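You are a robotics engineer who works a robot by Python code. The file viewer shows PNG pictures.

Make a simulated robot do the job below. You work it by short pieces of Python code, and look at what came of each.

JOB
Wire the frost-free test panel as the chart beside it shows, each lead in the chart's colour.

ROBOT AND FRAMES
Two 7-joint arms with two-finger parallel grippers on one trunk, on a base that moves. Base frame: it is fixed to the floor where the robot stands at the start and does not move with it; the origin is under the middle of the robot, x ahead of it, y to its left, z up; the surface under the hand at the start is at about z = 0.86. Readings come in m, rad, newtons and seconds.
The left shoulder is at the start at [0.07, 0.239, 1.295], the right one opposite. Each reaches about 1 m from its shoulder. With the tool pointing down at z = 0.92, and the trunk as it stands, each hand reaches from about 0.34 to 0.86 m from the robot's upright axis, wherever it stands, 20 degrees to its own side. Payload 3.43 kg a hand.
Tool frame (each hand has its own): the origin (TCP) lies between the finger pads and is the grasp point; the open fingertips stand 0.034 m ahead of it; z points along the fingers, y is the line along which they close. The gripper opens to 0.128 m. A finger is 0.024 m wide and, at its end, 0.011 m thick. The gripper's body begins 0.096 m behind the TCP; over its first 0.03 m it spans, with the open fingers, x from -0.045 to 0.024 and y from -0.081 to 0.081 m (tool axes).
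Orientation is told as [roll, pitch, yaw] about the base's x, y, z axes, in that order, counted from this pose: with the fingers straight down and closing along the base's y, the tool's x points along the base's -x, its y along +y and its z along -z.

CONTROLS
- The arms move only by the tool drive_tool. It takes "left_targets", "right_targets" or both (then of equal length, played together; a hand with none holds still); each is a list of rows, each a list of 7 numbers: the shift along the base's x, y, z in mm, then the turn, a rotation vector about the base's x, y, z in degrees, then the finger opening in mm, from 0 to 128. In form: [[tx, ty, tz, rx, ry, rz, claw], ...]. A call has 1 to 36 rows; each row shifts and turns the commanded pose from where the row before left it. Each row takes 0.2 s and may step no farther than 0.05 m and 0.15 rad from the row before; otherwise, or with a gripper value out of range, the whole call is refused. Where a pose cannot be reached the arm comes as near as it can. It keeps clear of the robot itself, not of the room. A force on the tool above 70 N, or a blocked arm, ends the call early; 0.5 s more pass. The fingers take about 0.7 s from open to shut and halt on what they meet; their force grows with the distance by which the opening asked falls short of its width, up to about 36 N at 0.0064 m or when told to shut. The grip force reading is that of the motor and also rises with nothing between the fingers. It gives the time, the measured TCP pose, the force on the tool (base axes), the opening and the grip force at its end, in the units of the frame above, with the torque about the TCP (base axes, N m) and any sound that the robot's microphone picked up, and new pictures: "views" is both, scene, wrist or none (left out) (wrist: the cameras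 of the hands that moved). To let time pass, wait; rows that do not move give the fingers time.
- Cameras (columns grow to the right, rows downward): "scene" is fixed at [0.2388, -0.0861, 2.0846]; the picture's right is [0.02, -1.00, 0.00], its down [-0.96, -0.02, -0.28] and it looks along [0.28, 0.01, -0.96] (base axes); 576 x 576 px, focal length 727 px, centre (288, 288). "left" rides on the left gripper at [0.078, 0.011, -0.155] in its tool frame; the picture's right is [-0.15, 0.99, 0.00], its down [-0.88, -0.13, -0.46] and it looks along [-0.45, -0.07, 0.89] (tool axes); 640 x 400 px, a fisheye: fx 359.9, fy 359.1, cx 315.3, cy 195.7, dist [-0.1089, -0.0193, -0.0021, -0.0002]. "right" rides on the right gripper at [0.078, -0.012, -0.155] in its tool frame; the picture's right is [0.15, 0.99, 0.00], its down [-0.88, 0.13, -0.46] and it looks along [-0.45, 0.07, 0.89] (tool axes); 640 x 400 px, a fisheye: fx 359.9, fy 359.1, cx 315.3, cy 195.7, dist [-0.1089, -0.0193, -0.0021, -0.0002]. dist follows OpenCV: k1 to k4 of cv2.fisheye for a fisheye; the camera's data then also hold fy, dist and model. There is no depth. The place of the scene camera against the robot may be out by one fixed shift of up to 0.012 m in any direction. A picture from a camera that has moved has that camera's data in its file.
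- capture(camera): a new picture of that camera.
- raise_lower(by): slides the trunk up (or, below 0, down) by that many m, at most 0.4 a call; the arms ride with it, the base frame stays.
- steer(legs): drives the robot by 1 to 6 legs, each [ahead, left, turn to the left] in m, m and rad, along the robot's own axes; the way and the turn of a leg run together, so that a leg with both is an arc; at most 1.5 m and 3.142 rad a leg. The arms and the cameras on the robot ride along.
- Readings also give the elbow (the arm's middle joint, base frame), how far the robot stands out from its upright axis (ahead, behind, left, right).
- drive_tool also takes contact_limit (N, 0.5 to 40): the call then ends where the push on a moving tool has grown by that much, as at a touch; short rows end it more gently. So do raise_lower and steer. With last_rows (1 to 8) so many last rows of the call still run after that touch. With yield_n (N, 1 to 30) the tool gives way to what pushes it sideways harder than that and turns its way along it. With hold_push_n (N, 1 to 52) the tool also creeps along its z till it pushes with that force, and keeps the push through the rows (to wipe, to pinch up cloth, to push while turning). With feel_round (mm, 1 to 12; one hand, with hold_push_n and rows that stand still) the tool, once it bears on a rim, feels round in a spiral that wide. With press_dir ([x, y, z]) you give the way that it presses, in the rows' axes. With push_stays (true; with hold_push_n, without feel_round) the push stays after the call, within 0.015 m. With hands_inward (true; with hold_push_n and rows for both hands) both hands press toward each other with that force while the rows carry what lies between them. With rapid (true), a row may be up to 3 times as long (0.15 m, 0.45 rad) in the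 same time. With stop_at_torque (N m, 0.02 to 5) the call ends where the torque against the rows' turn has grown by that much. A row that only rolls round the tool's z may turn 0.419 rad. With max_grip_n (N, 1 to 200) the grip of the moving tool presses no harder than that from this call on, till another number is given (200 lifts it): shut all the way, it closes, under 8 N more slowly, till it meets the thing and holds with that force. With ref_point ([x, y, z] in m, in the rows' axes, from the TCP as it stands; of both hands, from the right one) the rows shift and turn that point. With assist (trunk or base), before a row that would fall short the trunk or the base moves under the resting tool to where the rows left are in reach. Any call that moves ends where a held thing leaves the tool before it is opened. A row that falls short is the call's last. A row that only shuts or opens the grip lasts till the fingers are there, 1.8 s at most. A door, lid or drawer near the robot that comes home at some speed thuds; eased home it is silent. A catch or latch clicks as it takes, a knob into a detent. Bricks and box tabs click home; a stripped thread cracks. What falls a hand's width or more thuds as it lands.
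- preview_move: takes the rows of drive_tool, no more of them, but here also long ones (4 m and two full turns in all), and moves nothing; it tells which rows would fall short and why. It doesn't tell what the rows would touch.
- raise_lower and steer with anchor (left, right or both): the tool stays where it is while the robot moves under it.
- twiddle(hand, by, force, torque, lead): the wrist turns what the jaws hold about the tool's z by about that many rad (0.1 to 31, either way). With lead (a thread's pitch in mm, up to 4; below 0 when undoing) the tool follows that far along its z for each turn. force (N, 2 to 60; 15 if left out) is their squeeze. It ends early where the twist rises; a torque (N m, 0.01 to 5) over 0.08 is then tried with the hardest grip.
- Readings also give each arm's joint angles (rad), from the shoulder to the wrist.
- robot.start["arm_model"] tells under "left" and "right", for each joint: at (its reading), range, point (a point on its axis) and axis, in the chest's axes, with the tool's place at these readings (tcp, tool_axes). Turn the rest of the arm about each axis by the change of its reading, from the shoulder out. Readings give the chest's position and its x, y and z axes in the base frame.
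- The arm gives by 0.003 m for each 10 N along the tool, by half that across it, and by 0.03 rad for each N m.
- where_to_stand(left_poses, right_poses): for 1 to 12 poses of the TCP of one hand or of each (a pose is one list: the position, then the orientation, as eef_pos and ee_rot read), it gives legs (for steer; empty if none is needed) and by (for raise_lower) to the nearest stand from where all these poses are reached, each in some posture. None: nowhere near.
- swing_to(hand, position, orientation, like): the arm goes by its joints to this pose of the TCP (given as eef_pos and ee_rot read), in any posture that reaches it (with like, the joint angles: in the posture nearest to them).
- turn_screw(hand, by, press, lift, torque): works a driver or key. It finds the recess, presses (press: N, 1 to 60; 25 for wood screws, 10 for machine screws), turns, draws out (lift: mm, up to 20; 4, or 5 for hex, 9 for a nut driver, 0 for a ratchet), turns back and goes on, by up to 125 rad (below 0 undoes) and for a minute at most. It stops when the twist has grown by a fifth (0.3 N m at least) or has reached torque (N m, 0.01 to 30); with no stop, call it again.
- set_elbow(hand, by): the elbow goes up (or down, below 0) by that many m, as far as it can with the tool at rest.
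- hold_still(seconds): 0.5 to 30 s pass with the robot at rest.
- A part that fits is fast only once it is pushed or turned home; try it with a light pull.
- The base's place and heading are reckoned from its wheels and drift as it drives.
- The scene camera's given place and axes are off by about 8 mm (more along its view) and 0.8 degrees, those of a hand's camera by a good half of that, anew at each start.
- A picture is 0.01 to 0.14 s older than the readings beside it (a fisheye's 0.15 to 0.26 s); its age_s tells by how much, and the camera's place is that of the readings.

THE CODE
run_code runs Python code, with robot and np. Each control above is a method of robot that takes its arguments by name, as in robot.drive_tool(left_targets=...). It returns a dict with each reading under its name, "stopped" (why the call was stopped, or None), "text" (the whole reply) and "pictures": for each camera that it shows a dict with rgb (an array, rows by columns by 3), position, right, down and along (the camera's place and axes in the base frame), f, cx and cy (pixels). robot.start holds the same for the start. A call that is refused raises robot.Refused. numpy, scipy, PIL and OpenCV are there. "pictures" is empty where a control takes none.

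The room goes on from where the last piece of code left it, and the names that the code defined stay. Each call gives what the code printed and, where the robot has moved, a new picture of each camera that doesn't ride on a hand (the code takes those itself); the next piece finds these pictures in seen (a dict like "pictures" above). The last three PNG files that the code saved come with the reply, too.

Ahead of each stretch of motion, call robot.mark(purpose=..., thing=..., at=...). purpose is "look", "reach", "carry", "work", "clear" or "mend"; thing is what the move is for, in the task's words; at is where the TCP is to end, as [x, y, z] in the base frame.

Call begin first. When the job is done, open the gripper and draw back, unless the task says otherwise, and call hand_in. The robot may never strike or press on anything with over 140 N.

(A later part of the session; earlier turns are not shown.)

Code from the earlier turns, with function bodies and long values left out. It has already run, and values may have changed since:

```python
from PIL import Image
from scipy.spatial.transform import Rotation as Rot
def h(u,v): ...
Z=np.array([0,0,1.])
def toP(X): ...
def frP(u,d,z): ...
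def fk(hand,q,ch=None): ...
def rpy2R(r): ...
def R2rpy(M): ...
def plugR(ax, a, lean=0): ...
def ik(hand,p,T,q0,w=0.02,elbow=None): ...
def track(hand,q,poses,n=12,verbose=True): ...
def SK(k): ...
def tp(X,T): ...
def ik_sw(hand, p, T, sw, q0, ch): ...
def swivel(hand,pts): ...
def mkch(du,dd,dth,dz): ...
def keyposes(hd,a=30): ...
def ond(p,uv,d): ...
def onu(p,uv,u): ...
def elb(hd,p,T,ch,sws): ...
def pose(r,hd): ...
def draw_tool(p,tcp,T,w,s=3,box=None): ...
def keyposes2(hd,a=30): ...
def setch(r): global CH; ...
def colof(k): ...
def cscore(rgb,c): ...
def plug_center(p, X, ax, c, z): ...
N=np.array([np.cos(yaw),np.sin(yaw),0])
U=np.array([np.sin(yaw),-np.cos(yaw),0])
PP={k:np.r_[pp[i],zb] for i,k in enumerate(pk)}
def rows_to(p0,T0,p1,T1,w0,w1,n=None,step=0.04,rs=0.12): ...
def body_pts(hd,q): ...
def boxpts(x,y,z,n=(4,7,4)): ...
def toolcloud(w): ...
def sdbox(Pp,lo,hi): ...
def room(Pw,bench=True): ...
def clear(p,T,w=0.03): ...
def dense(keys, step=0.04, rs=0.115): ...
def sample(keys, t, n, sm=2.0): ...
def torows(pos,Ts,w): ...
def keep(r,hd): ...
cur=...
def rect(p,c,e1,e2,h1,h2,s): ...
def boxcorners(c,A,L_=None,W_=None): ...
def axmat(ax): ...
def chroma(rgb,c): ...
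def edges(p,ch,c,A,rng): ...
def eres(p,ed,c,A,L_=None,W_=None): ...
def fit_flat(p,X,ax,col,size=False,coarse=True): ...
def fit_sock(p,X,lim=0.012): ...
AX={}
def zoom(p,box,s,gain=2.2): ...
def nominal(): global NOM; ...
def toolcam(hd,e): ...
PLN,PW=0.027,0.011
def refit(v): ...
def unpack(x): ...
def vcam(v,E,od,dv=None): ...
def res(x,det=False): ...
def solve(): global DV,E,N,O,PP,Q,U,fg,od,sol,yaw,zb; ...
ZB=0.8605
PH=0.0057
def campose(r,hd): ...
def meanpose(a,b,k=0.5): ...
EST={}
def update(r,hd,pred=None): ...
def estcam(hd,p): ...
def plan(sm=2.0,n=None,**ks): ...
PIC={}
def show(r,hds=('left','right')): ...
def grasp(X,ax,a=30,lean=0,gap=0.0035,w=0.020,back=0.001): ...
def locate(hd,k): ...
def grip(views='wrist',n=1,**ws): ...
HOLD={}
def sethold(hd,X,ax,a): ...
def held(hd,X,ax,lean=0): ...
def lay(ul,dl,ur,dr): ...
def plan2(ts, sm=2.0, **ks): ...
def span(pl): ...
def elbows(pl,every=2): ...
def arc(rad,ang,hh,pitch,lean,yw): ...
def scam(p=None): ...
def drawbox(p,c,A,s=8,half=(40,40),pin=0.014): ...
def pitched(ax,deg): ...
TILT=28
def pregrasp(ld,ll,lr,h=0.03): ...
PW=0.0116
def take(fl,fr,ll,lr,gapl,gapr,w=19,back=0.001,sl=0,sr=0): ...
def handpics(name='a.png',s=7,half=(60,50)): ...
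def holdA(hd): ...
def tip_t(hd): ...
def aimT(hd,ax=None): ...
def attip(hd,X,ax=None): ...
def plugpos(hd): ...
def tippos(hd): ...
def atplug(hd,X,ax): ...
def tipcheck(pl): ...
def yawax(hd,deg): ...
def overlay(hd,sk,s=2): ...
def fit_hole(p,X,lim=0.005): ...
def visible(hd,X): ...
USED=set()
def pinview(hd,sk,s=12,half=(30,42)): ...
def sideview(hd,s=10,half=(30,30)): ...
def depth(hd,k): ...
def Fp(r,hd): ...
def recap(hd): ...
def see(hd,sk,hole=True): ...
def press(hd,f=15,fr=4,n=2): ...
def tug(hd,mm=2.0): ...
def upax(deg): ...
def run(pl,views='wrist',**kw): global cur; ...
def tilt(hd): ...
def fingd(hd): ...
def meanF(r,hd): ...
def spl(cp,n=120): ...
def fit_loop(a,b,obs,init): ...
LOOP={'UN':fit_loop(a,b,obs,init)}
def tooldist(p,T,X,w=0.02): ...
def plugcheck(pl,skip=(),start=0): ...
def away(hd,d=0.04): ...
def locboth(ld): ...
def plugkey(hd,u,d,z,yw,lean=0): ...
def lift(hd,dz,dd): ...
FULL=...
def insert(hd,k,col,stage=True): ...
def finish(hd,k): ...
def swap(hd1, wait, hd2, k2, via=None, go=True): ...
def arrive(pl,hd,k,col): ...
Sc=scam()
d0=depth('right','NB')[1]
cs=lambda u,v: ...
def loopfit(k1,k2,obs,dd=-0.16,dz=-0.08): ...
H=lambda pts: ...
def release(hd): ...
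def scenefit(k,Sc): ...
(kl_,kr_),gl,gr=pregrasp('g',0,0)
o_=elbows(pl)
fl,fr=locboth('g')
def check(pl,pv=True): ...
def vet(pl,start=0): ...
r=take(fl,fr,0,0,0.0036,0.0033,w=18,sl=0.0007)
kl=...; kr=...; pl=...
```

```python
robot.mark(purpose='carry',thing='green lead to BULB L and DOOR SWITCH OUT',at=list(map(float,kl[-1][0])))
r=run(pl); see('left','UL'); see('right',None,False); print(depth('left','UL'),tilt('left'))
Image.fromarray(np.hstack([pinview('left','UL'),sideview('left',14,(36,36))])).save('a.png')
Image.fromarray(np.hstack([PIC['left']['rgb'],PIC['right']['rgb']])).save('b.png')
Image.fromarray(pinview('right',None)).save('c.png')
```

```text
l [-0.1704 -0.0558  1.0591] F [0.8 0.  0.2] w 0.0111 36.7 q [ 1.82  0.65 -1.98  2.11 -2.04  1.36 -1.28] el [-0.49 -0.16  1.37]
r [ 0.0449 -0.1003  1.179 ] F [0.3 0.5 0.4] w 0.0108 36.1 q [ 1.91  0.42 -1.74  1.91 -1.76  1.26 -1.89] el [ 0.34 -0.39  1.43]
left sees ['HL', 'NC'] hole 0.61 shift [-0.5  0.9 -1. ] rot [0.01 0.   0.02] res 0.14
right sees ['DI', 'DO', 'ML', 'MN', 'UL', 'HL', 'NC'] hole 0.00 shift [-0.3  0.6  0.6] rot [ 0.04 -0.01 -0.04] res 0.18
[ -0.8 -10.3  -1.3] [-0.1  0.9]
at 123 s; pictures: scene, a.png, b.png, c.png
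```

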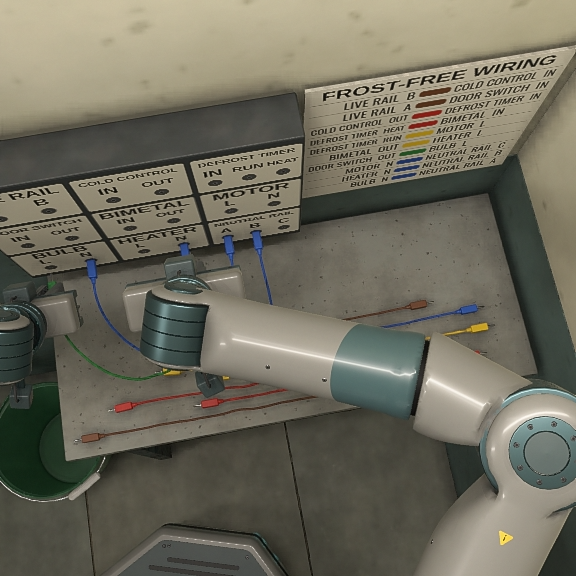

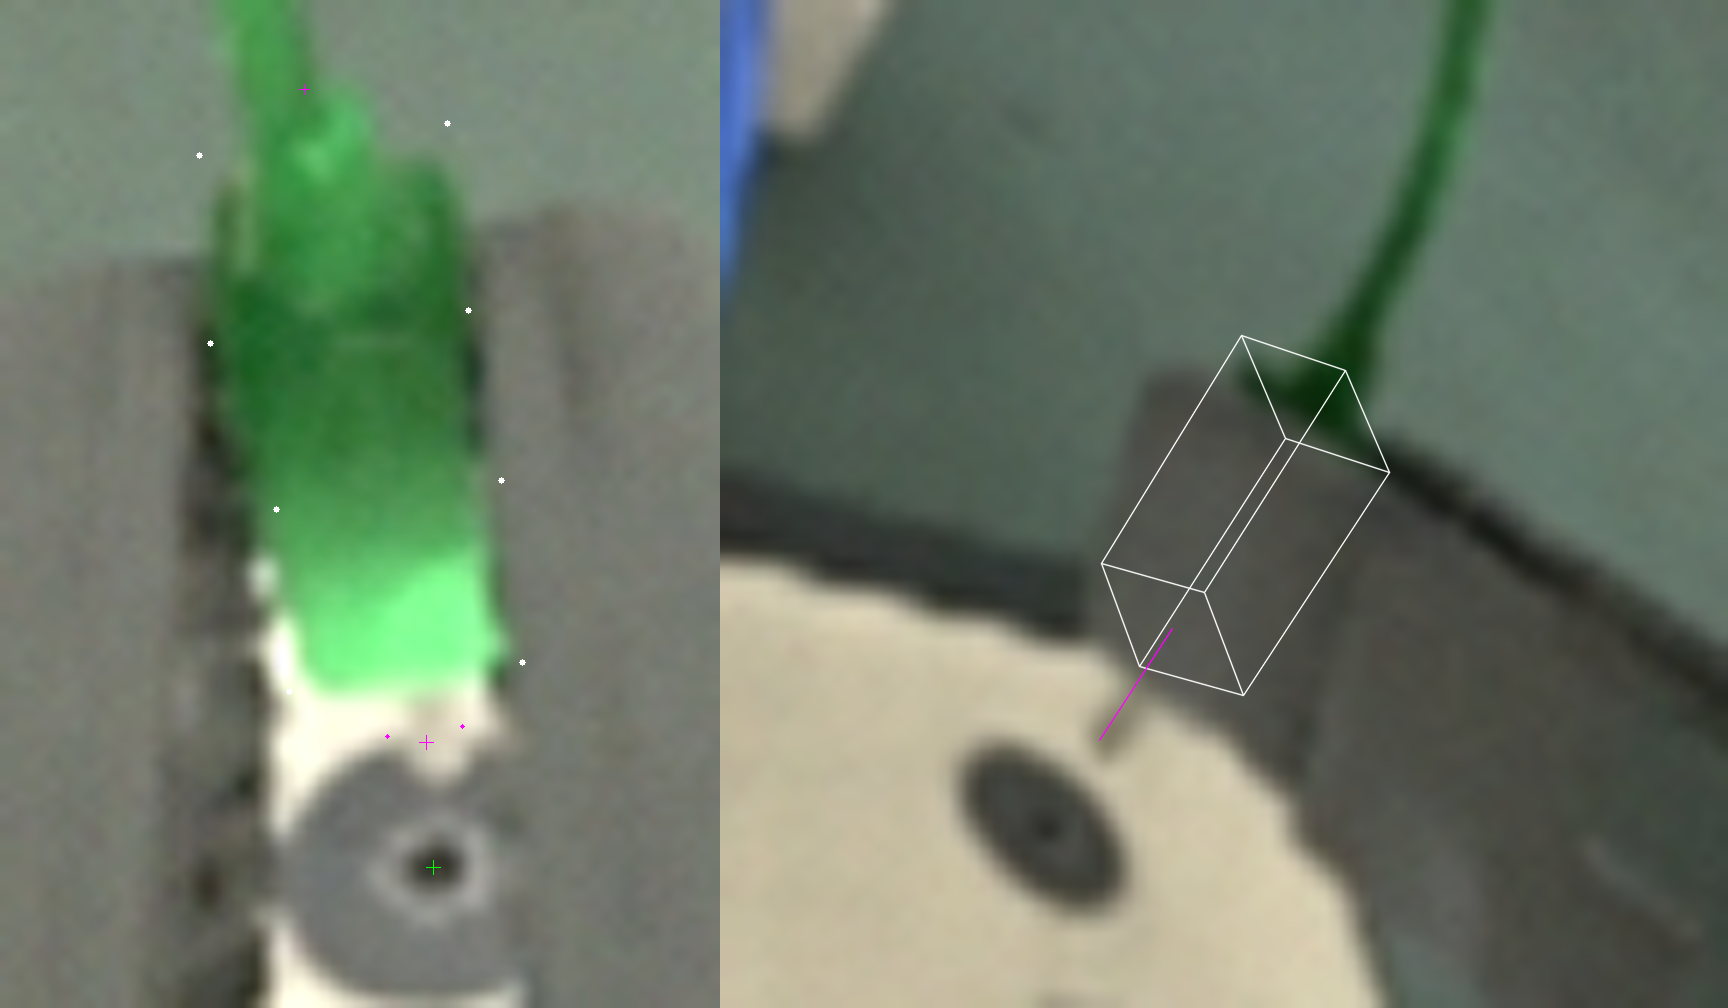

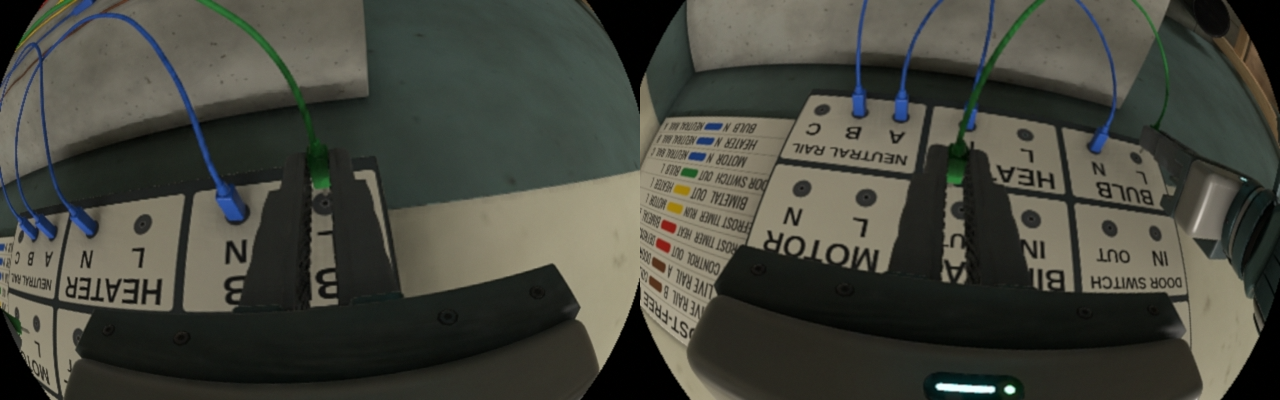

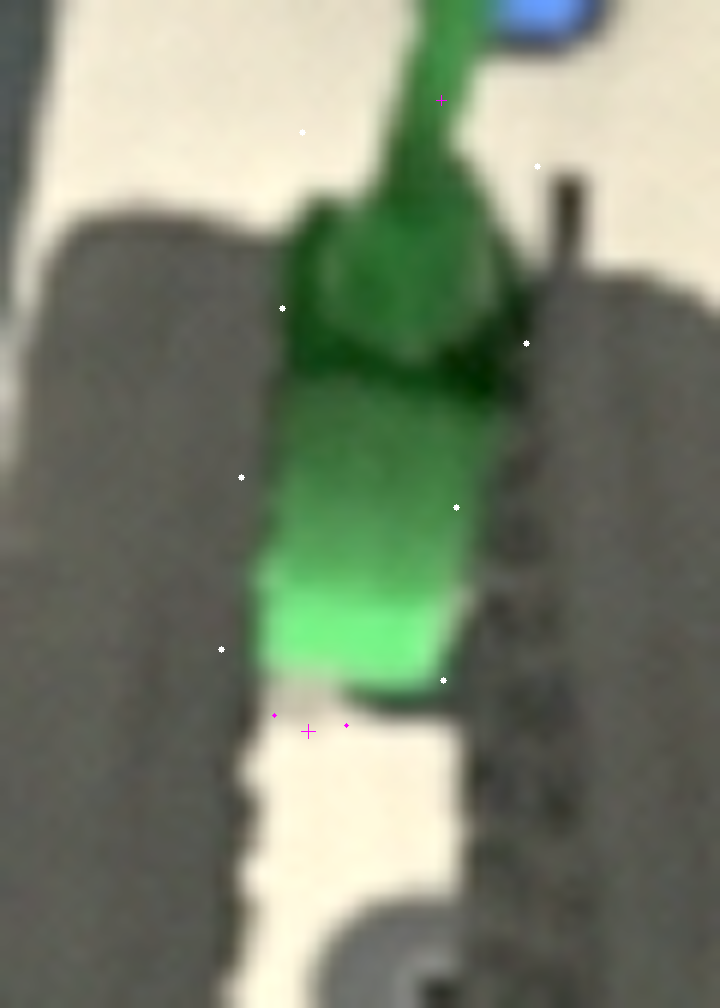

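```python
def fixhold(hd,down=0,fwd=0,y=0,up=0):
    A=holdA(hd); c=HOLD[hd]['c']; piv=c+A[:,0]*PLN/2-A[:,2]*PW/2; Rm=Rot.from_rotvec(A[:,1]*np.radians(down)).as_matrix()
    HOLD[hd]['c']=piv+Rm@(c-piv)+A[:,0]*fwd/1000+np.array([0,y/1000,0])+A[:,2]*up/1000; HOLD[hd]['A']=Rm@A
def finish(hd,k):
    f=Fp(cur,hd)[1]; mm=float(np.clip((3.5-f)/1.9,2.5,5.0)); d0=depth(hd,k)[1]
    r=tug(hd,mm); see(hd,k,False); e=depth(hd,k); F=meanF(r,hd); print('pull %.1f mm'%mm,F,'depth',d0,'->',e[1])
    ok=F[1]>1.0 and e[1]>d0-1.2
    if ok: USED.add(k)
    return ok
fixhold('left',1.5,1.2,0.5); fixhold('right',6,-1.2,0); print(tilt('left'),tilt('right'),depth('left','UL'))
ok=insert('left','UL','green') and finish('left','UL'); print(ok)
```

```text
[-0.1 -0.6] [ 0.  -5.9] [-1.3 -8.9 -1.7]
l [-0.1696 -0.0519  1.0584] F [ 0.2 -0.4 -0.2] w 0.0111 36.3 q [ 1.82  0.64 -1.99  2.12 -2.08  1.37 -1.27] el [-0.49 -0.16  1.37]
left sees ['HL', 'NC'] hole 0.00 shift [ 0.   0.3 -0.3] rot [0.01 0.   0.02] res 0.11
at mouth [ 0.2 -4.7 -0.3]
STOPPED stopped in row 11 (left hand): the force on the tool changed by as much as was asked; the commanded pose now lies on the row's line, as far along as the tool got
['heard: snap', "stopped in row 11 (left hand): the force on the tool changed by as much as was asked; the commanded pose now lies on the row's line, as far along as the tool got"]
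l [-0.1707 -0.0339  1.0596] F [-3.1 -3.6 -0.9] w 0.0111 35.7 q [ 1.83  0.64 -2.    2.05 -2.04  1.32 -1.33] el [-0.5  -0.16  1.37]
left sees ['HL'] hole 0.00 shift [-0.2  0.3  0.1] rot [-0. -0.  0.] res 0.02
took 3.0 snap True [-1.2 12.7  0.3] [ 0.  -0.1] [-6.5 -6.5]
l [-0.1707 -0.0357  1.0594] F [-1.9  1.8 -1.7] w 0.0111 35.8 q [ 1.83  0.64 -2.    2.06 -2.06  1.33 -1.31] el [-0.49 -0.16  1.37]
left sees ['HL'] hole 0.00 shift [-0.8  1.   0.6] rot [-0.   -0.01  0.02] res 0.06
pull 3.7 mm [-2.6  0.6 -1.5] depth 12.7 -> 11.8
False
at 128 s; pictures: scene, a.png
```

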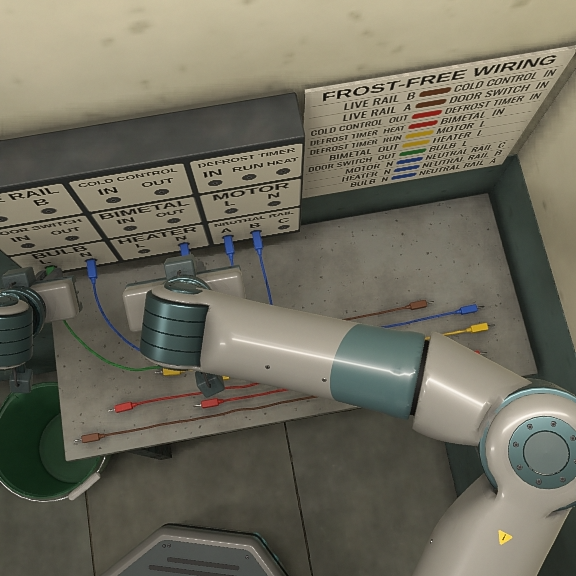

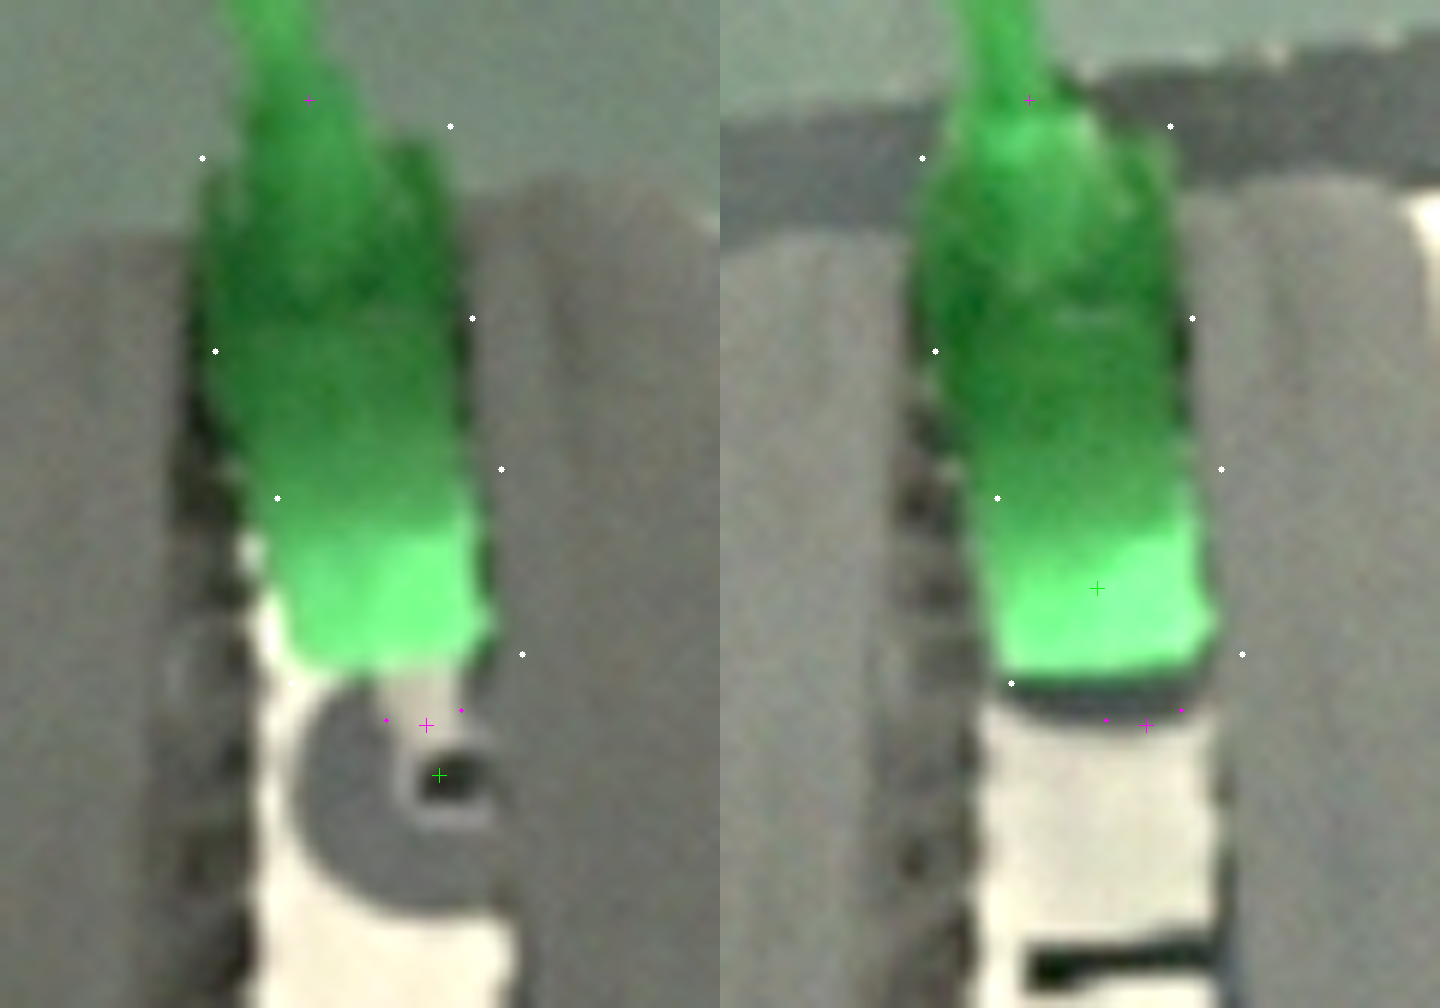

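```python
def tug(hd,mm=2.0):
    p,T=EST[hd]; pos=np.array([p,p-N*mm/2000,p-N*mm/1000,p-N*mm/1000,p-N*mm/1000,p-N*mm/1000])
    return run({hd:(pos,np.array([T]*6),np.zeros(6))})
def finish(hd,k,mm=None):
    f=Fp(cur,hd)[1]; mm=mm or float(np.clip((3.0-f)/1.5,3.0,5.2)); d0=depth(hd,k)[1]
    r=tug(hd,mm); see(hd,k,False); e=depth(hd,k); F=meanF(r,hd); print('pull %.1f mm'%mm,F,'depth',d0,'->',e[1])
    ok=F[1]>1.0 and e[1]>d0-1.5
    if ok: USED.add(k)
    return ok
def swap(hd1,wait,hd2,k2,via=None,ts=(2,4.5,2)):
    release(hd1); a1=away(hd1,0.035); s=SK(k2)
    v2=via or attip(hd2,s-0.03*N+0.012*Z+(0.03 if hd2=='right' else -0.03)*U,upax(1))
    pl=plan2(list(ts),**{hd1:[a1,(a1[0]*0.1+wait[0]*0.9,wait[1],21),(*wait,21)],hd2:[(*EST[hd2],0),(*v2,0),(*attip(hd2,s-0.011*N,upax(1)),0)]})
    return pl,vet(pl,2)
if finish('left','UL',1.5):
    pl,ok=swap('left',(frP(-0.30,-0.15,1.10),plugR(yawax('left',10),TILT)),'right','DO'); print(ok)
```

```text
l [-0.1709 -0.0349  1.0592] F [-1.2  4.  -2.4] w 0.0111 35.5 q [ 1.83  0.64 -2.    2.07 -2.06  1.33 -1.31] el [-0.49 -0.16  1.37]
left sees ['HL'] hole 0.00 shift [-0.2  0.4  0.4] rot [-0.   -0.    0.01] res 0.03
pull 1.5 mm [-1.7  3.7 -2.1] depth 11.8 -> 12.2
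l [-0.1708 -0.0347  1.059 ] F [-0.4  0.1 -0.2] w 0.0208 0.1 q [ 1.83  0.64 -2.    2.06 -2.06  1.33 -1.32] el [-0.49 -0.16  1.37]
left 11 rows; least room (0.0481, 'house/panel') at 0
right 11 rows; least room (0.0802, 'house/panel') at 11
hands apart 0.050 at 11
left elbow umax -0.493 forearm to panel 0.108 j6max 1.53 err 0.0000 q [ 1.98  0.93 -2.01  2.49 -1.95  1.53 -1.1 ]
right elbow umax 0.337 forearm to panel 0.149 j6max 1.28 err 0.0000 q [ 1.86  0.07 -1.75  1.74 -1.94  1.27 -1.66]
right tip d max -0.0110
left to seated plugs (0.005, 'fing', 'UL', 2) to loops (0.047, 'fing', 'UN', 2)
right to seated plugs (0.09, 'fing', 'UN', 11) to loops (0.098, 'fing', 'UN', 11)
True
at 131 s; pictures: scene
```

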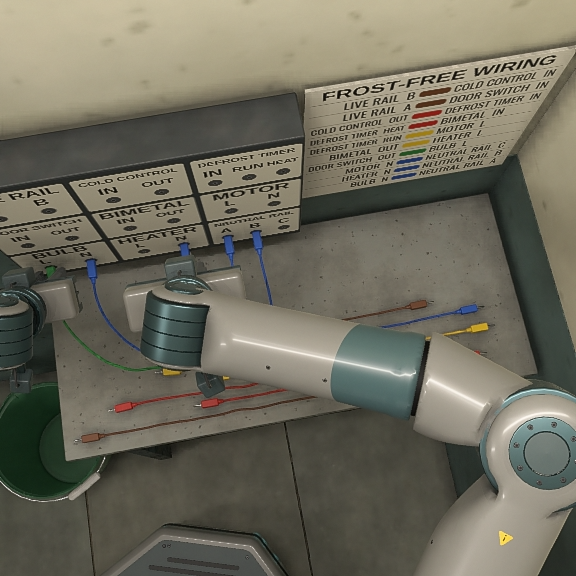

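```python
def swapplan(hd1,wait,hd2,k2,via=None,ts=(2,4.5,2)):
    a1=away(hd1,0.035); s=SK(k2)
    v2=via or attip(hd2,s-0.03*N+0.012*Z+(0.03 if hd2=='right' else -0.03)*U,upax(1))
    pl=plan2(list(ts),**{hd1:[a1,(a1[0]*0.1+wait[0]*0.9,wait[1],21),(*wait,21)],hd2:[(*EST[hd2],0),(*v2,0),(*attip(hd2,s-0.011*N,upax(1)),0)]})
    return pl,vet(pl,2)
def arrive(pl,hd,k,col):
    robot.mark(purpose='carry',thing='%s plug to %s'%(col,FULL[k]),at=list(map(float,pl[hd][0][-1])))
    run(pl); see(hd,k); print(depth(hd,k),tilt(hd)); o='left' if hd=='right' else 'right'; see(o,k,False)
    ims=[pinview(hd,k)]
    if visible(o,plugpos(hd)): ims.append(sideview(hd,14,(36,36)))
    Image.fromarray(np.hstack(ims)).save('a.png'); Image.fromarray(np.hstack([PIC['left']['rgb'],PIC['right']['rgb']])).save('b.png')
pl,ok=swapplan('left',(frP(-0.305,-0.12,1.095),plugR(yawax('left',0),TILT)),'right','DO')
if ok: arrive(pl,'right','DO','green')
```

```text
left 11 rows; least room (0.0481, 'house/panel') at 0
right 11 rows; least room (0.0802, 'house/panel') at 11
hands apart 0.059 at 11
left elbow umax -0.493 forearm to panel 0.108 j6max 1.41 err 0.0000 q [ 1.98  1.01 -2.03  2.43 -2.01  1.41 -1.38]
right elbow umax 0.337 forearm to panel 0.149 j6max 1.28 err 0.0000 q [ 1.86  0.07 -1.75  1.74 -1.94  1.27 -1.66]
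right tip d max -0.0110
left to seated plugs (0.005, 'fing', 'UL', 2) to loops (0.047, 'fing', 'UN', 2)
right to seated plugs (0.09, 'fing', 'UN', 11) to loops (0.098, 'fing', 'UN', 11)
l [-0.3045 -0.1217  1.0953] F [-0.  -0.7  0.1] w 0.0208 0.0 q [ 1.97  1.01 -2.02  2.45 -2.03  1.42 -1.36] el [-0.64 -0.23  1.38]
r [-0.1095 -0.0586  1.156 ] F [0.5 0.1 0.4] w 0.0108 36.5 q [ 1.85  0.07 -1.74  1.75 -1.95  1.27 -1.66] el [ 0.2  -0.31  1.4 ]
right sees ['TI', 'DI', 'BI', 'BO', 'ML', 'MN', 'HL', 'NC'] hole 0.82 shift [ 1.  -0.2  0.6] rot [ 0.06  0.04 -0.09] res 0.27
[  1.7 -11.9   0.3] [0.2 1. ]
left sees ['BO', 'HL'] hole 0.00 shift [ 0.5 -0.3  0.3] rot [-0.   -0.01 -0.02] res 0.08
at 134 s; pictures: scene, a.png, b.png
```

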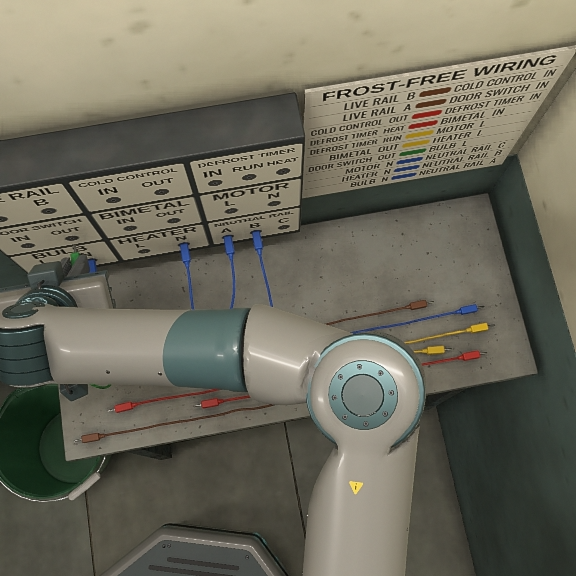

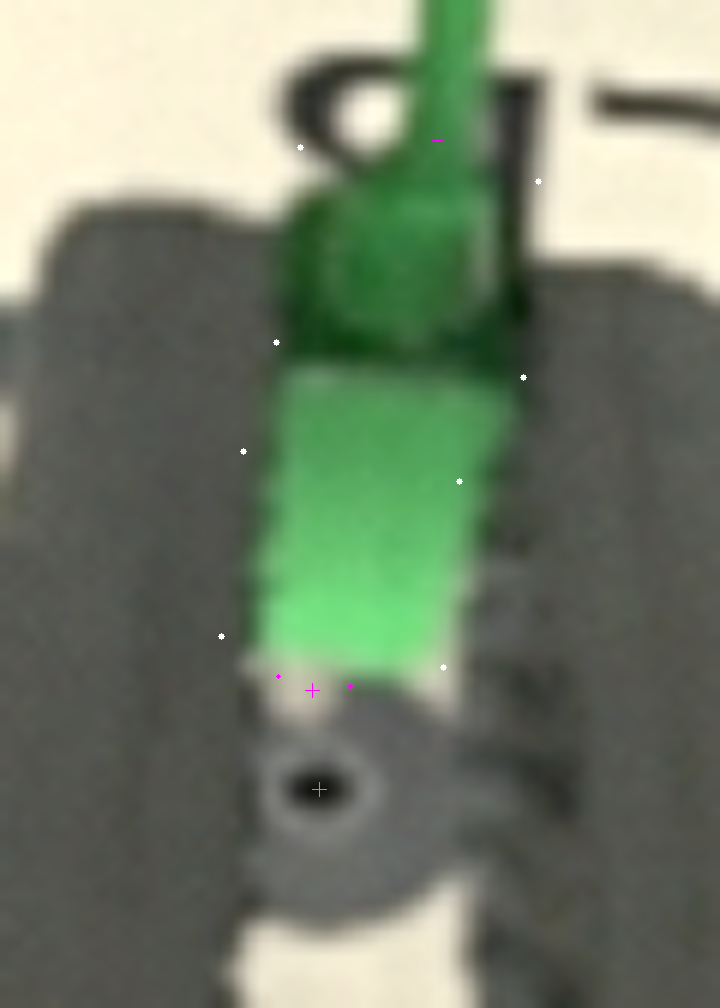

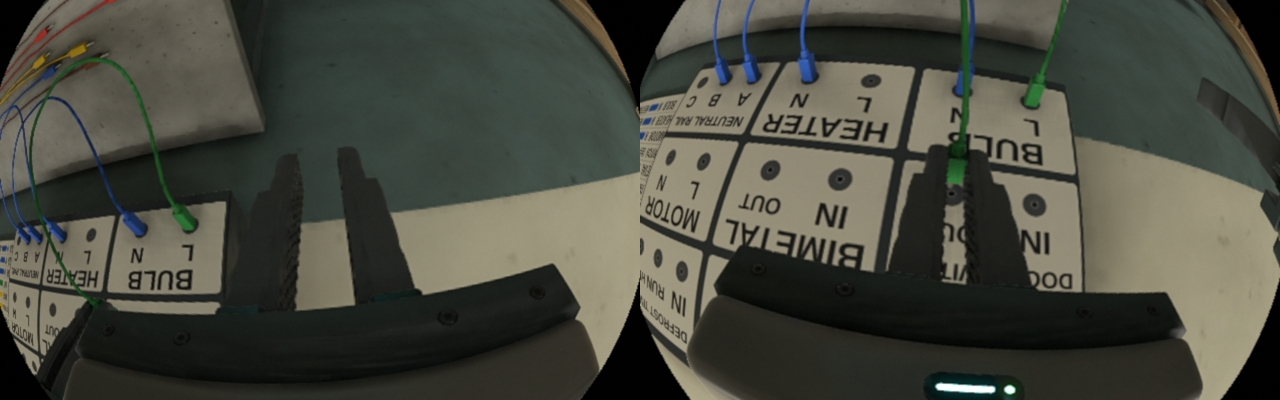

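```python
fixhold('right',0.5,0,-0.35,0.3)
ok=insert('right','DO','green') and finish('right','DO'); print(ok)
```

```text
r [-0.1106 -0.0516  1.1553] F [-0.4 -0.  -0.7] w 0.0108 35.8 q [ 1.84  0.06 -1.74  1.73 -1.96  1.26 -1.67] el [ 0.2  -0.31  1.41]
right sees ['TI', 'DI', 'BI', 'BO', 'ML', 'MN', 'HL', 'NC'] hole 0.00 shift [ 0.2 -1.2 -0.2] rot [-0.03  0.04 -0.09] res 0.35
at mouth [-0.1 -5.7 -0.6]
STOPPED stopped in row 10 (right hand): the force on the tool changed by as much as was asked; the commanded pose now lies on the row's line, as far along as the tool got
['heard: snap', "stopped in row 10 (right hand): the force on the tool changed by as much as was asked; the commanded pose now lies on the row's line, as far along as the tool got"]
r [-0.1118 -0.0362  1.1566] F [ 4.3 -5.6  2.6] w 0.0108 35.4 q [ 1.84  0.04 -1.74  1.66 -1.93  1.26 -1.72] el [ 0.2  -0.31  1.41]
right sees ['TI', 'DI', 'BI', 'BO', 'ML', 'MN', 'HL', 'NC'] hole 0.00 shift [0.9 0.3 0.4] rot [-0.1   0.05  0.02] res 0.38
took 2.5 snap True [-0.1 10.9  0.7] [0.3 0.3] [-6.7 -6.5]
r [-0.1111 -0.0371  1.1565] F [3.5 4.2 0.3] w 0.0108 36.2 q [ 1.84  0.05 -1.75  1.68 -1.96  1.25 -1.69] el [ 0.2  -0.31  1.4 ]
right sees ['TI', 'DI', 'BI', 'BO', 'ML', 'MN', 'HL', 'NC'] hole 0.00 shift [ 0.4  0.3 -0.5] rot [ 0.01  0.02 -0.05] res 0.30
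pull 5.2 mm [3.3 4.3 0.8] depth 10.9 -> 10.6
True
at 138 s; pictures: scene, a.png
```

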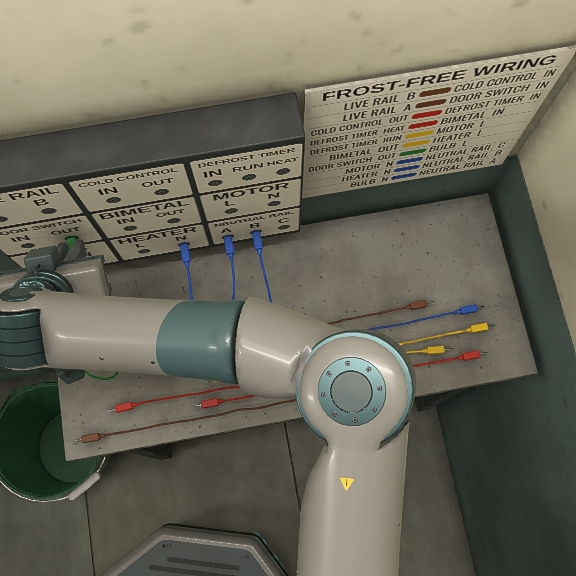

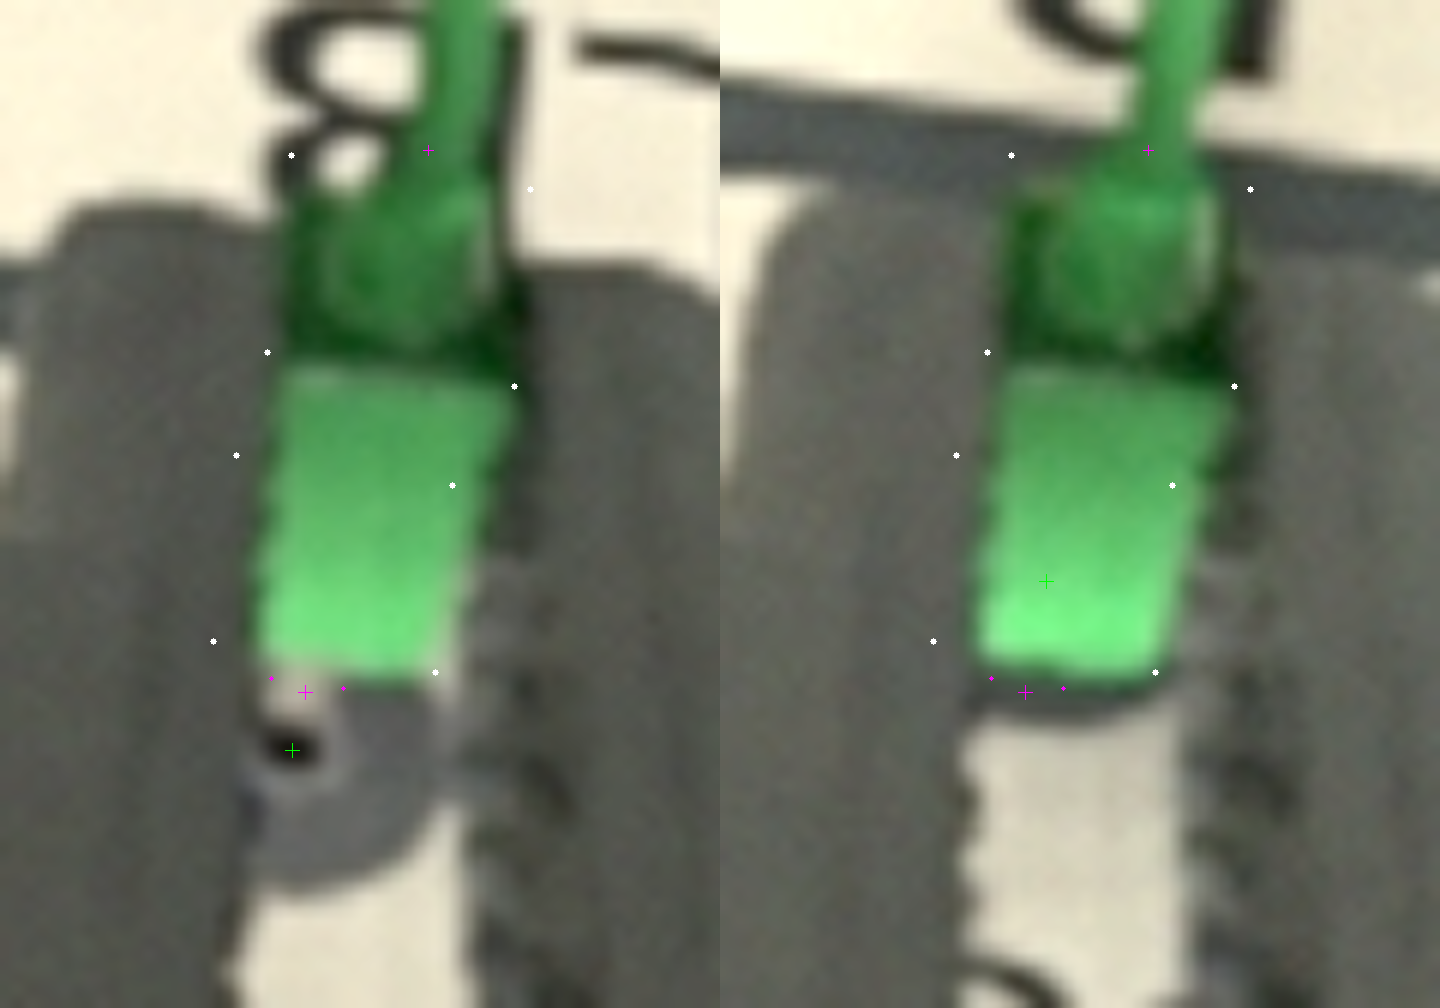

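```python
from scipy.optimize import minimize
def elastica(a,b,lg=0.075,n=22,Lc=0.394):
    ds=Lc/n
    def pts(x):
        az,el=x[:n],x[n:]; t=np.c_[np.sin(az)*np.cos(el),-np.cos(az)*np.cos(el),np.sin(el)]; return t,np.vstack([[0,0,0],np.cumsum(t*ds,0)])
    A_=toP(a);B_=toP(b)
    def en(x):
        t,p=pts(x); tt=np.vstack([[0,-1,0],t,[0,1,0]]); return (0.5*(np.diff(tt,axis=0)**2).sum()/ds*lg**3+p[:,2].sum()*ds+200*((p[-1]-(B_-A_))**2).sum())*100
    sg=1 if B_[0]>=A_[0] else -1; s=(np.arange(n)+.5)/n
    x=minimize(en,np.r_[sg*np.pi*np.clip((s-.2)/.6,0,1),-0.5*np.sin(2*np.pi*s)],method='L-BFGS-B',options=dict(maxiter=600)).x
    p=pts(x)[1]+A_; p=np.array([np.interp(np.linspace(0,n,120),np.arange(n+1),p[:,i]) for i in range(3)]).T
    return frP(*p.T)
def mkloop(k1,k2,lg=0.085): return elastica(SK(k1)-0.038*N,SK(k2)-0.038*N,lg)
for lg in(0.07,0.085): print(lg,toP(mkloop('UN','NA',lg)[60]),toP(mkloop('HN','NB',lg)[60]))
release('right')
LOOP['UL']=mkloop('UL','DO',0.08); print(np.round(toP(LOOP['UL'][::12]),3).tolist())
(kl_,kr_),gl,gr=pregrasp('y2',12,0)
kl=[(*EST['left'],21),(frP(-0.21,-0.225,1.05),plugR(yawax('left',45),TILT),24),(kl_[0]+0.02*Z-0.045*N-0.03*U,kl_[1],24),kl_]
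kr=[away('right',0.045),(frP(0.17,-0.17,1.14),plugR(yawax('right',45),TILT),24),(kr_[0]+0.05*Z-0.01*U,kr_[1],24),kr_]
pl=plan2([1.5,8,8,2],left=kl,right=kr); ok=vet(pl,2); print(ok)
for hd,g in(('left',gl),('right',gr)): print(hd,clear(*g),[tooldist(*g,c) for c in LOOP.values()])
```

```text
0.07 [-0.0051 -0.1001  0.9002] [ 0.0865 -0.1031  0.8809]
0.085 [-0.005  -0.1258  0.9172] [ 0.0865 -0.1317  0.8981]
r [-0.1107 -0.0369  1.1562] F [ 0.7  0.1 -0.3] w 0.0206 0.0 q [ 1.84  0.05 -1.75  1.68 -1.96  1.25 -1.7 ] el [ 0.2  -0.31  1.4 ]
[[-0.17, -0.038, 1.027], [-0.172, -0.072, 1.006], [-0.167, -0.097, 0.977], [-0.147, -0.12, 0.952], [-0.113, -0.136, 0.949], [-0.084, -0.139, 0.975], [-0.075, -0.128, 1.012], [-0.08, -0.113, 1.048], [-0.091, -0.094, 1.081], [-0.103, -0.069, 1.11]]
left 22 rows; least room (0.1301, 'house/bench') at 22
right 22 rows; least room (0.0609, 'house/panel') at 0
hands apart 0.047 at 22
left elbow umax -0.217 forearm to panel 0.084 j6max 1.75 err 0.0000 q [ 1.53 -0.   -1.95  1.57 -1.69  1.72  0.29]
right elbow umax 0.435 forearm to panel 0.150 j6max 1.58 err 0.0000 q [ 1.58  0.72 -2.01  1.65 -1.96  1.48 -0.74]
left to seated plugs (0.087, 'house', 'HN', 22) to loops (-0.007, 'fing', 'UN', 22)
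right to seated plugs (0.011, 'fing', 'DO', 2) to loops (0.027, 'fing', 'UL', 2)
True
left (0.1001, 'house/bench') [(-0.004, 'fing'), (0.011, 'fing'), (0.072, 'house')]
right (0.1112, 'cam/bench') [(0.147, 'cam'), (0.091, 'cam'), (0.294, 'cam')]
at 140 s; pictures: scene
```

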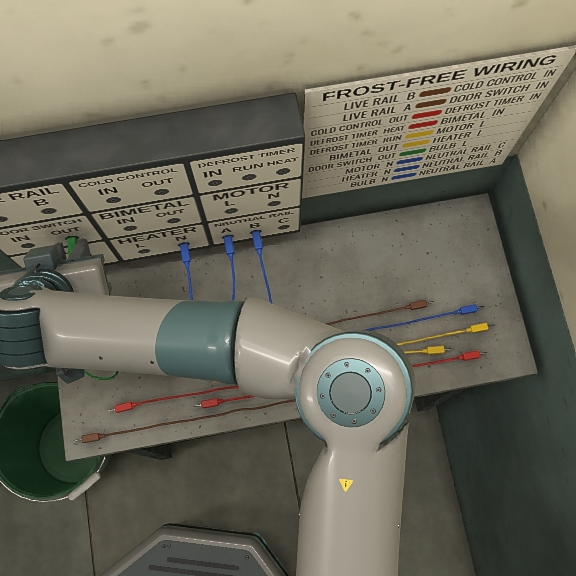

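```python
for lg in(0.105,0.115): print(lg,toP(mkloop('UN','NA',lg)[60]),toP(mkloop('HN','NB',lg)[60]))
LG=0.11; LOOP['UL']=mkloop('UL','DO',LG); print(np.round(toP(LOOP['UL'][::12]),3).tolist())
kl=[(*EST['left'],21),(frP(-0.21,-0.245,1.06),plugR(yawax('left',50),TILT),24),(kl_[0]+0.025*Z-0.055*N-0.025*U,kl_[1],24),kl_]
pl=plan2([1.5,8,8,2],left=kl,right=kr); ok=vet(pl,2); print(ok)
if ok:
    robot.mark(purpose='reach',thing='yellow lead (HEATER L - BIMETAL OUT)',at=list(map(float,gl[0])))
    r=run(pl); fl,fr=locboth('y2')
    Image.fromarray(np.hstack([PIC['left']['rgb'],PIC['right']['rgb']])).save('b.png')
```

```text
0.105 [-0.0049 -0.1526  0.9443] [ 0.0866 -0.1633  0.9268]
0.115 [-0.0049 -0.1615  0.9573] [ 0.0867 -0.1745  0.9415]
[[-0.17, -0.038, 1.027], [-0.171, -0.076, 1.014], [-0.167, -0.111, 0.997], [-0.153, -0.147, 0.988], [-0.129, -0.176, 0.997], [-0.104, -0.185, 1.026], [-0.091, -0.171, 1.06], [-0.09, -0.144, 1.088], [-0.097, -0.11, 1.108], [-0.105, -0.074, 1.121]]
left 22 rows; least room (0.1301, 'house/bench') at 22
right 22 rows; least room (0.0609, 'house/panel') at 0
hands apart 0.047 at 22
left elbow umax -0.214 forearm to panel 0.085 j6max 1.73 err 0.0000 q [ 1.55 -0.01 -1.98  1.57 -1.67  1.68  0.29]
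right elbow umax 0.435 forearm to panel 0.150 j6max 1.58 err 0.0000 q [ 1.58  0.72 -2.01  1.65 -1.96  1.48 -0.74]
left to seated plugs (0.087, 'house', 'HN', 22) to loops (-0.007, 'fing', 'UN', 22)
right to seated plugs (0.011, 'fing', 'DO', 2) to loops (0.024, 'fing', 'UL', 2)
True
l [-0.0163 -0.176   0.9326] F [-0.7  0.   0.2] w 0.0237 0.1 q [ 1.56 -0.01 -1.98  1.58 -1.66  1.68  0.29] el [-0.21 -0.17  1.28]
r [ 0.3858 -0.201   0.9287] F [ 0.2 -0.   0. ] w 0.0236 0.0 q [ 1.58  0.72 -2.01  1.68 -1.97  1.49 -0.72] el [ 0.44 -0.46  1.28]
y2l moved [-1.2  1.3  0. ] turn -2.7 80 0.67
y2r moved [-0.5  1.3  0. ] turn -0.0 83 0.42
at 146 s; pictures: scene, a.png, b.png
```

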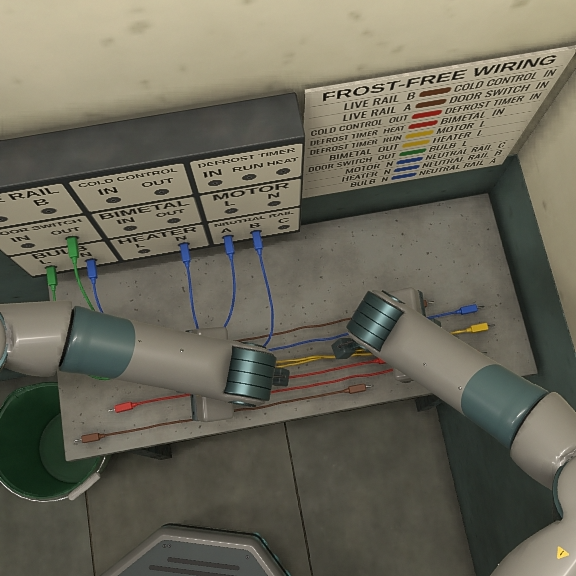

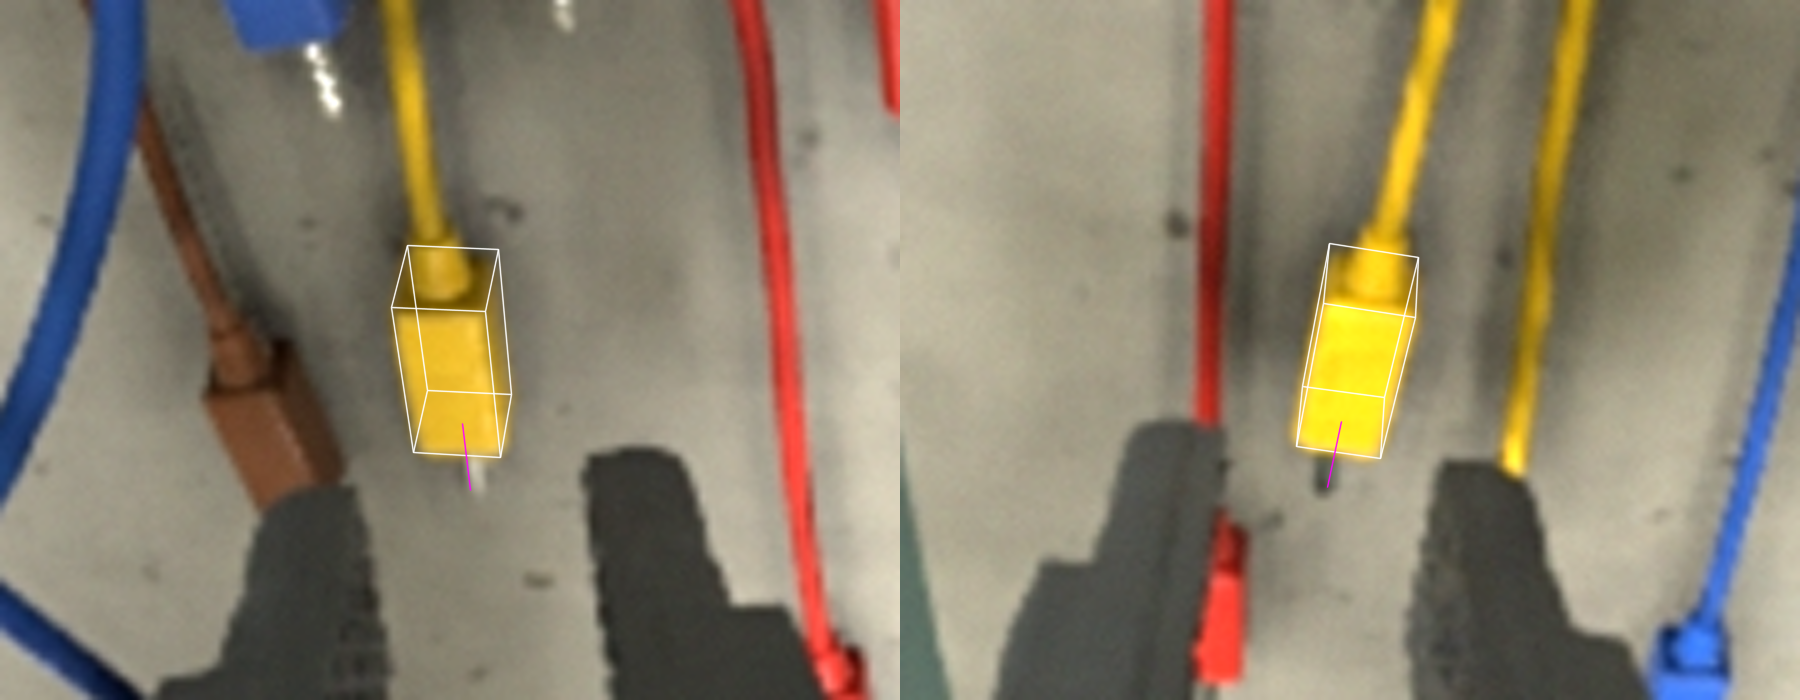

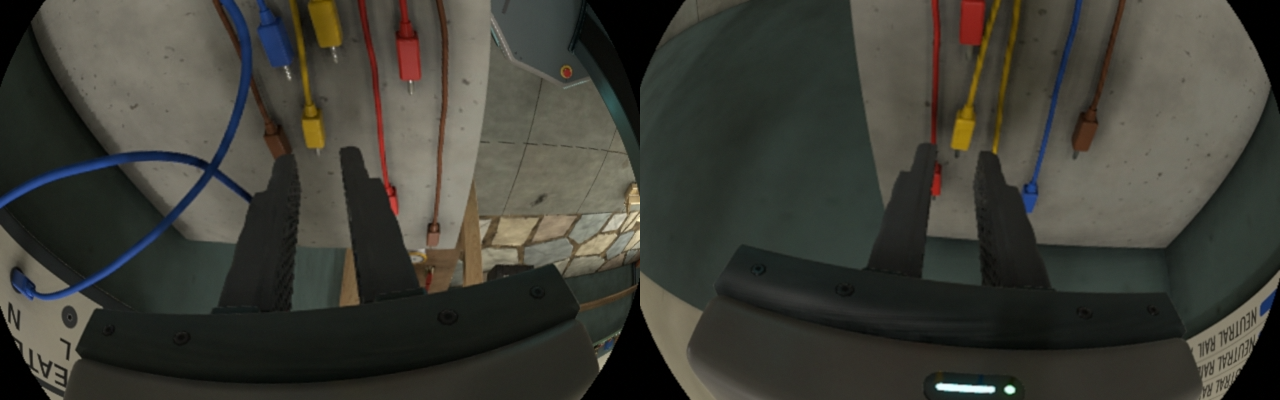

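```python
ROLL=dict(left=0,right=0)
def aimT(hd,ax=None,roll=None):
    A=axmat(N if ax is None else ax); rl=ROLL[hd] if roll is None else roll
    return Rot.from_rotvec(A[:,0]*np.radians(rl)).as_matrix()@A@holdA(hd).T
def plugkey(hd,u,d,z,yw,lean=0):
    T=aimT(hd,yawax(hd,yw),lean*(-1 if hd=='left' else 1)); return (frP(u,d,z)-T@HOLD[hd]['c'],T,0)
fl['ax']=(fl['ax']+AX['y2l'])/2
r=take(fl,fr,11,0,0.0006,0.0038,w=17)
if r:
    handpics(); ROLL['left']=8
    ul,dl,_=toP(plugpos('left')); ur,dr,_=toP(plugpos('right'))
    kl=[lift('left',0.03,-0.018),plugkey('left',ul,-0.22,0.92,90,8),plugkey('left',ul,-0.215,1.03,58),(*attip('left',SK('HL')-0.055*N+0.03*Z+0.008*U),0),(*attip('left',SK('HL')-0.011*N,upax(1)),0)]
    kr=[lift('right',0.03,-0.005),plugkey('right',ur-0.006,-0.225,0.92,92),plugkey('right',ur-0.045,-0.215,1.03,62),plugkey('right',0.225,-0.11,1.13,0),plugkey('right',0.215,-0.09,1.14,0)]
    pl=plan2([1.5,2,4.5,9,2],left=kl,right=kr); ok=vet(pl); print(ok)
```

```text
left 5 rows; least room (0.0981, 'house/bench') at 5
right 5 rows; least room (0.1115, 'cam/bench') at 5
hands apart 0.045 at 0
l [-0.018  -0.1672  0.8992] F [-0.1 -0.2 -0.3] w 0.0169 0.0 q [ 1.51 -0.02 -2.02  1.52 -1.71  1.65  0.24] el [-0.21 -0.17  1.25]
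r [ 0.3859 -0.199   0.8995] F [0.2 0.3 0.6] w 0.0166 0.0 q [ 1.53  0.7  -2.02  1.63 -1.99  1.45 -0.72] el [ 0.43 -0.45  1.27]
height left over [-0.0002 -0.0002]
l [-0.0176 -0.1681  0.9   ] F [0.8 0.3 3.6] w 0.0114 35.6 q [ 1.51 -0.01 -2.01  1.52 -1.71  1.64  0.24] el [-0.21 -0.17  1.25]
r [ 0.3858 -0.1998  0.8997] F [-0.3  0.9  0.1] w 0.0107 36.1 q [ 1.53  0.7  -2.02  1.63 -1.99  1.45 -0.72] el [ 0.43 -0.45  1.26]
{'left': {'c': array([0.0004, 0.    , 0.0378]), 'a': 28}, 'right': {'c': array([0.0004, 0.    , 0.0376]), 'a': 28}}
left 21 rows; least room (0.0679, 'house/panel') at 21
right 21 rows; least room (0.112, 'cam/bench') at 0
hands apart 0.023 at 7
left elbow umax -0.212 forearm to panel 0.089 j6max 1.79 err 0.0000 q [ 1.78  0.24 -1.93  1.76 -1.89  1.49 -1.32]
right elbow umax 0.465 forearm to panel 0.156 j6max 1.53 err 0.0000 q [ 1.93  0.73 -1.82  1.88 -1.7   1.16 -2.25]
left tip d max -0.0110
right tip d max -0.0625
left to seated plugs (0.035, 'fing', 'HN', 20) to loops (0.006, 'fing', 'UN', 2)
right to seated plugs (0.134, 'fing', 'NB', 21) to loops (0.102, 'cam', 'HN', 2)
span [0.439 0.439 0.438 0.436 0.433 0.427 0.419 0.41  0.401 0.391 0.377 0.362 0.347 0.332 0.317 0.302 0.287 0.273 0.264 0.266 0.273 0.275]
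True
at 149 s; pictures: scene, a.png
```

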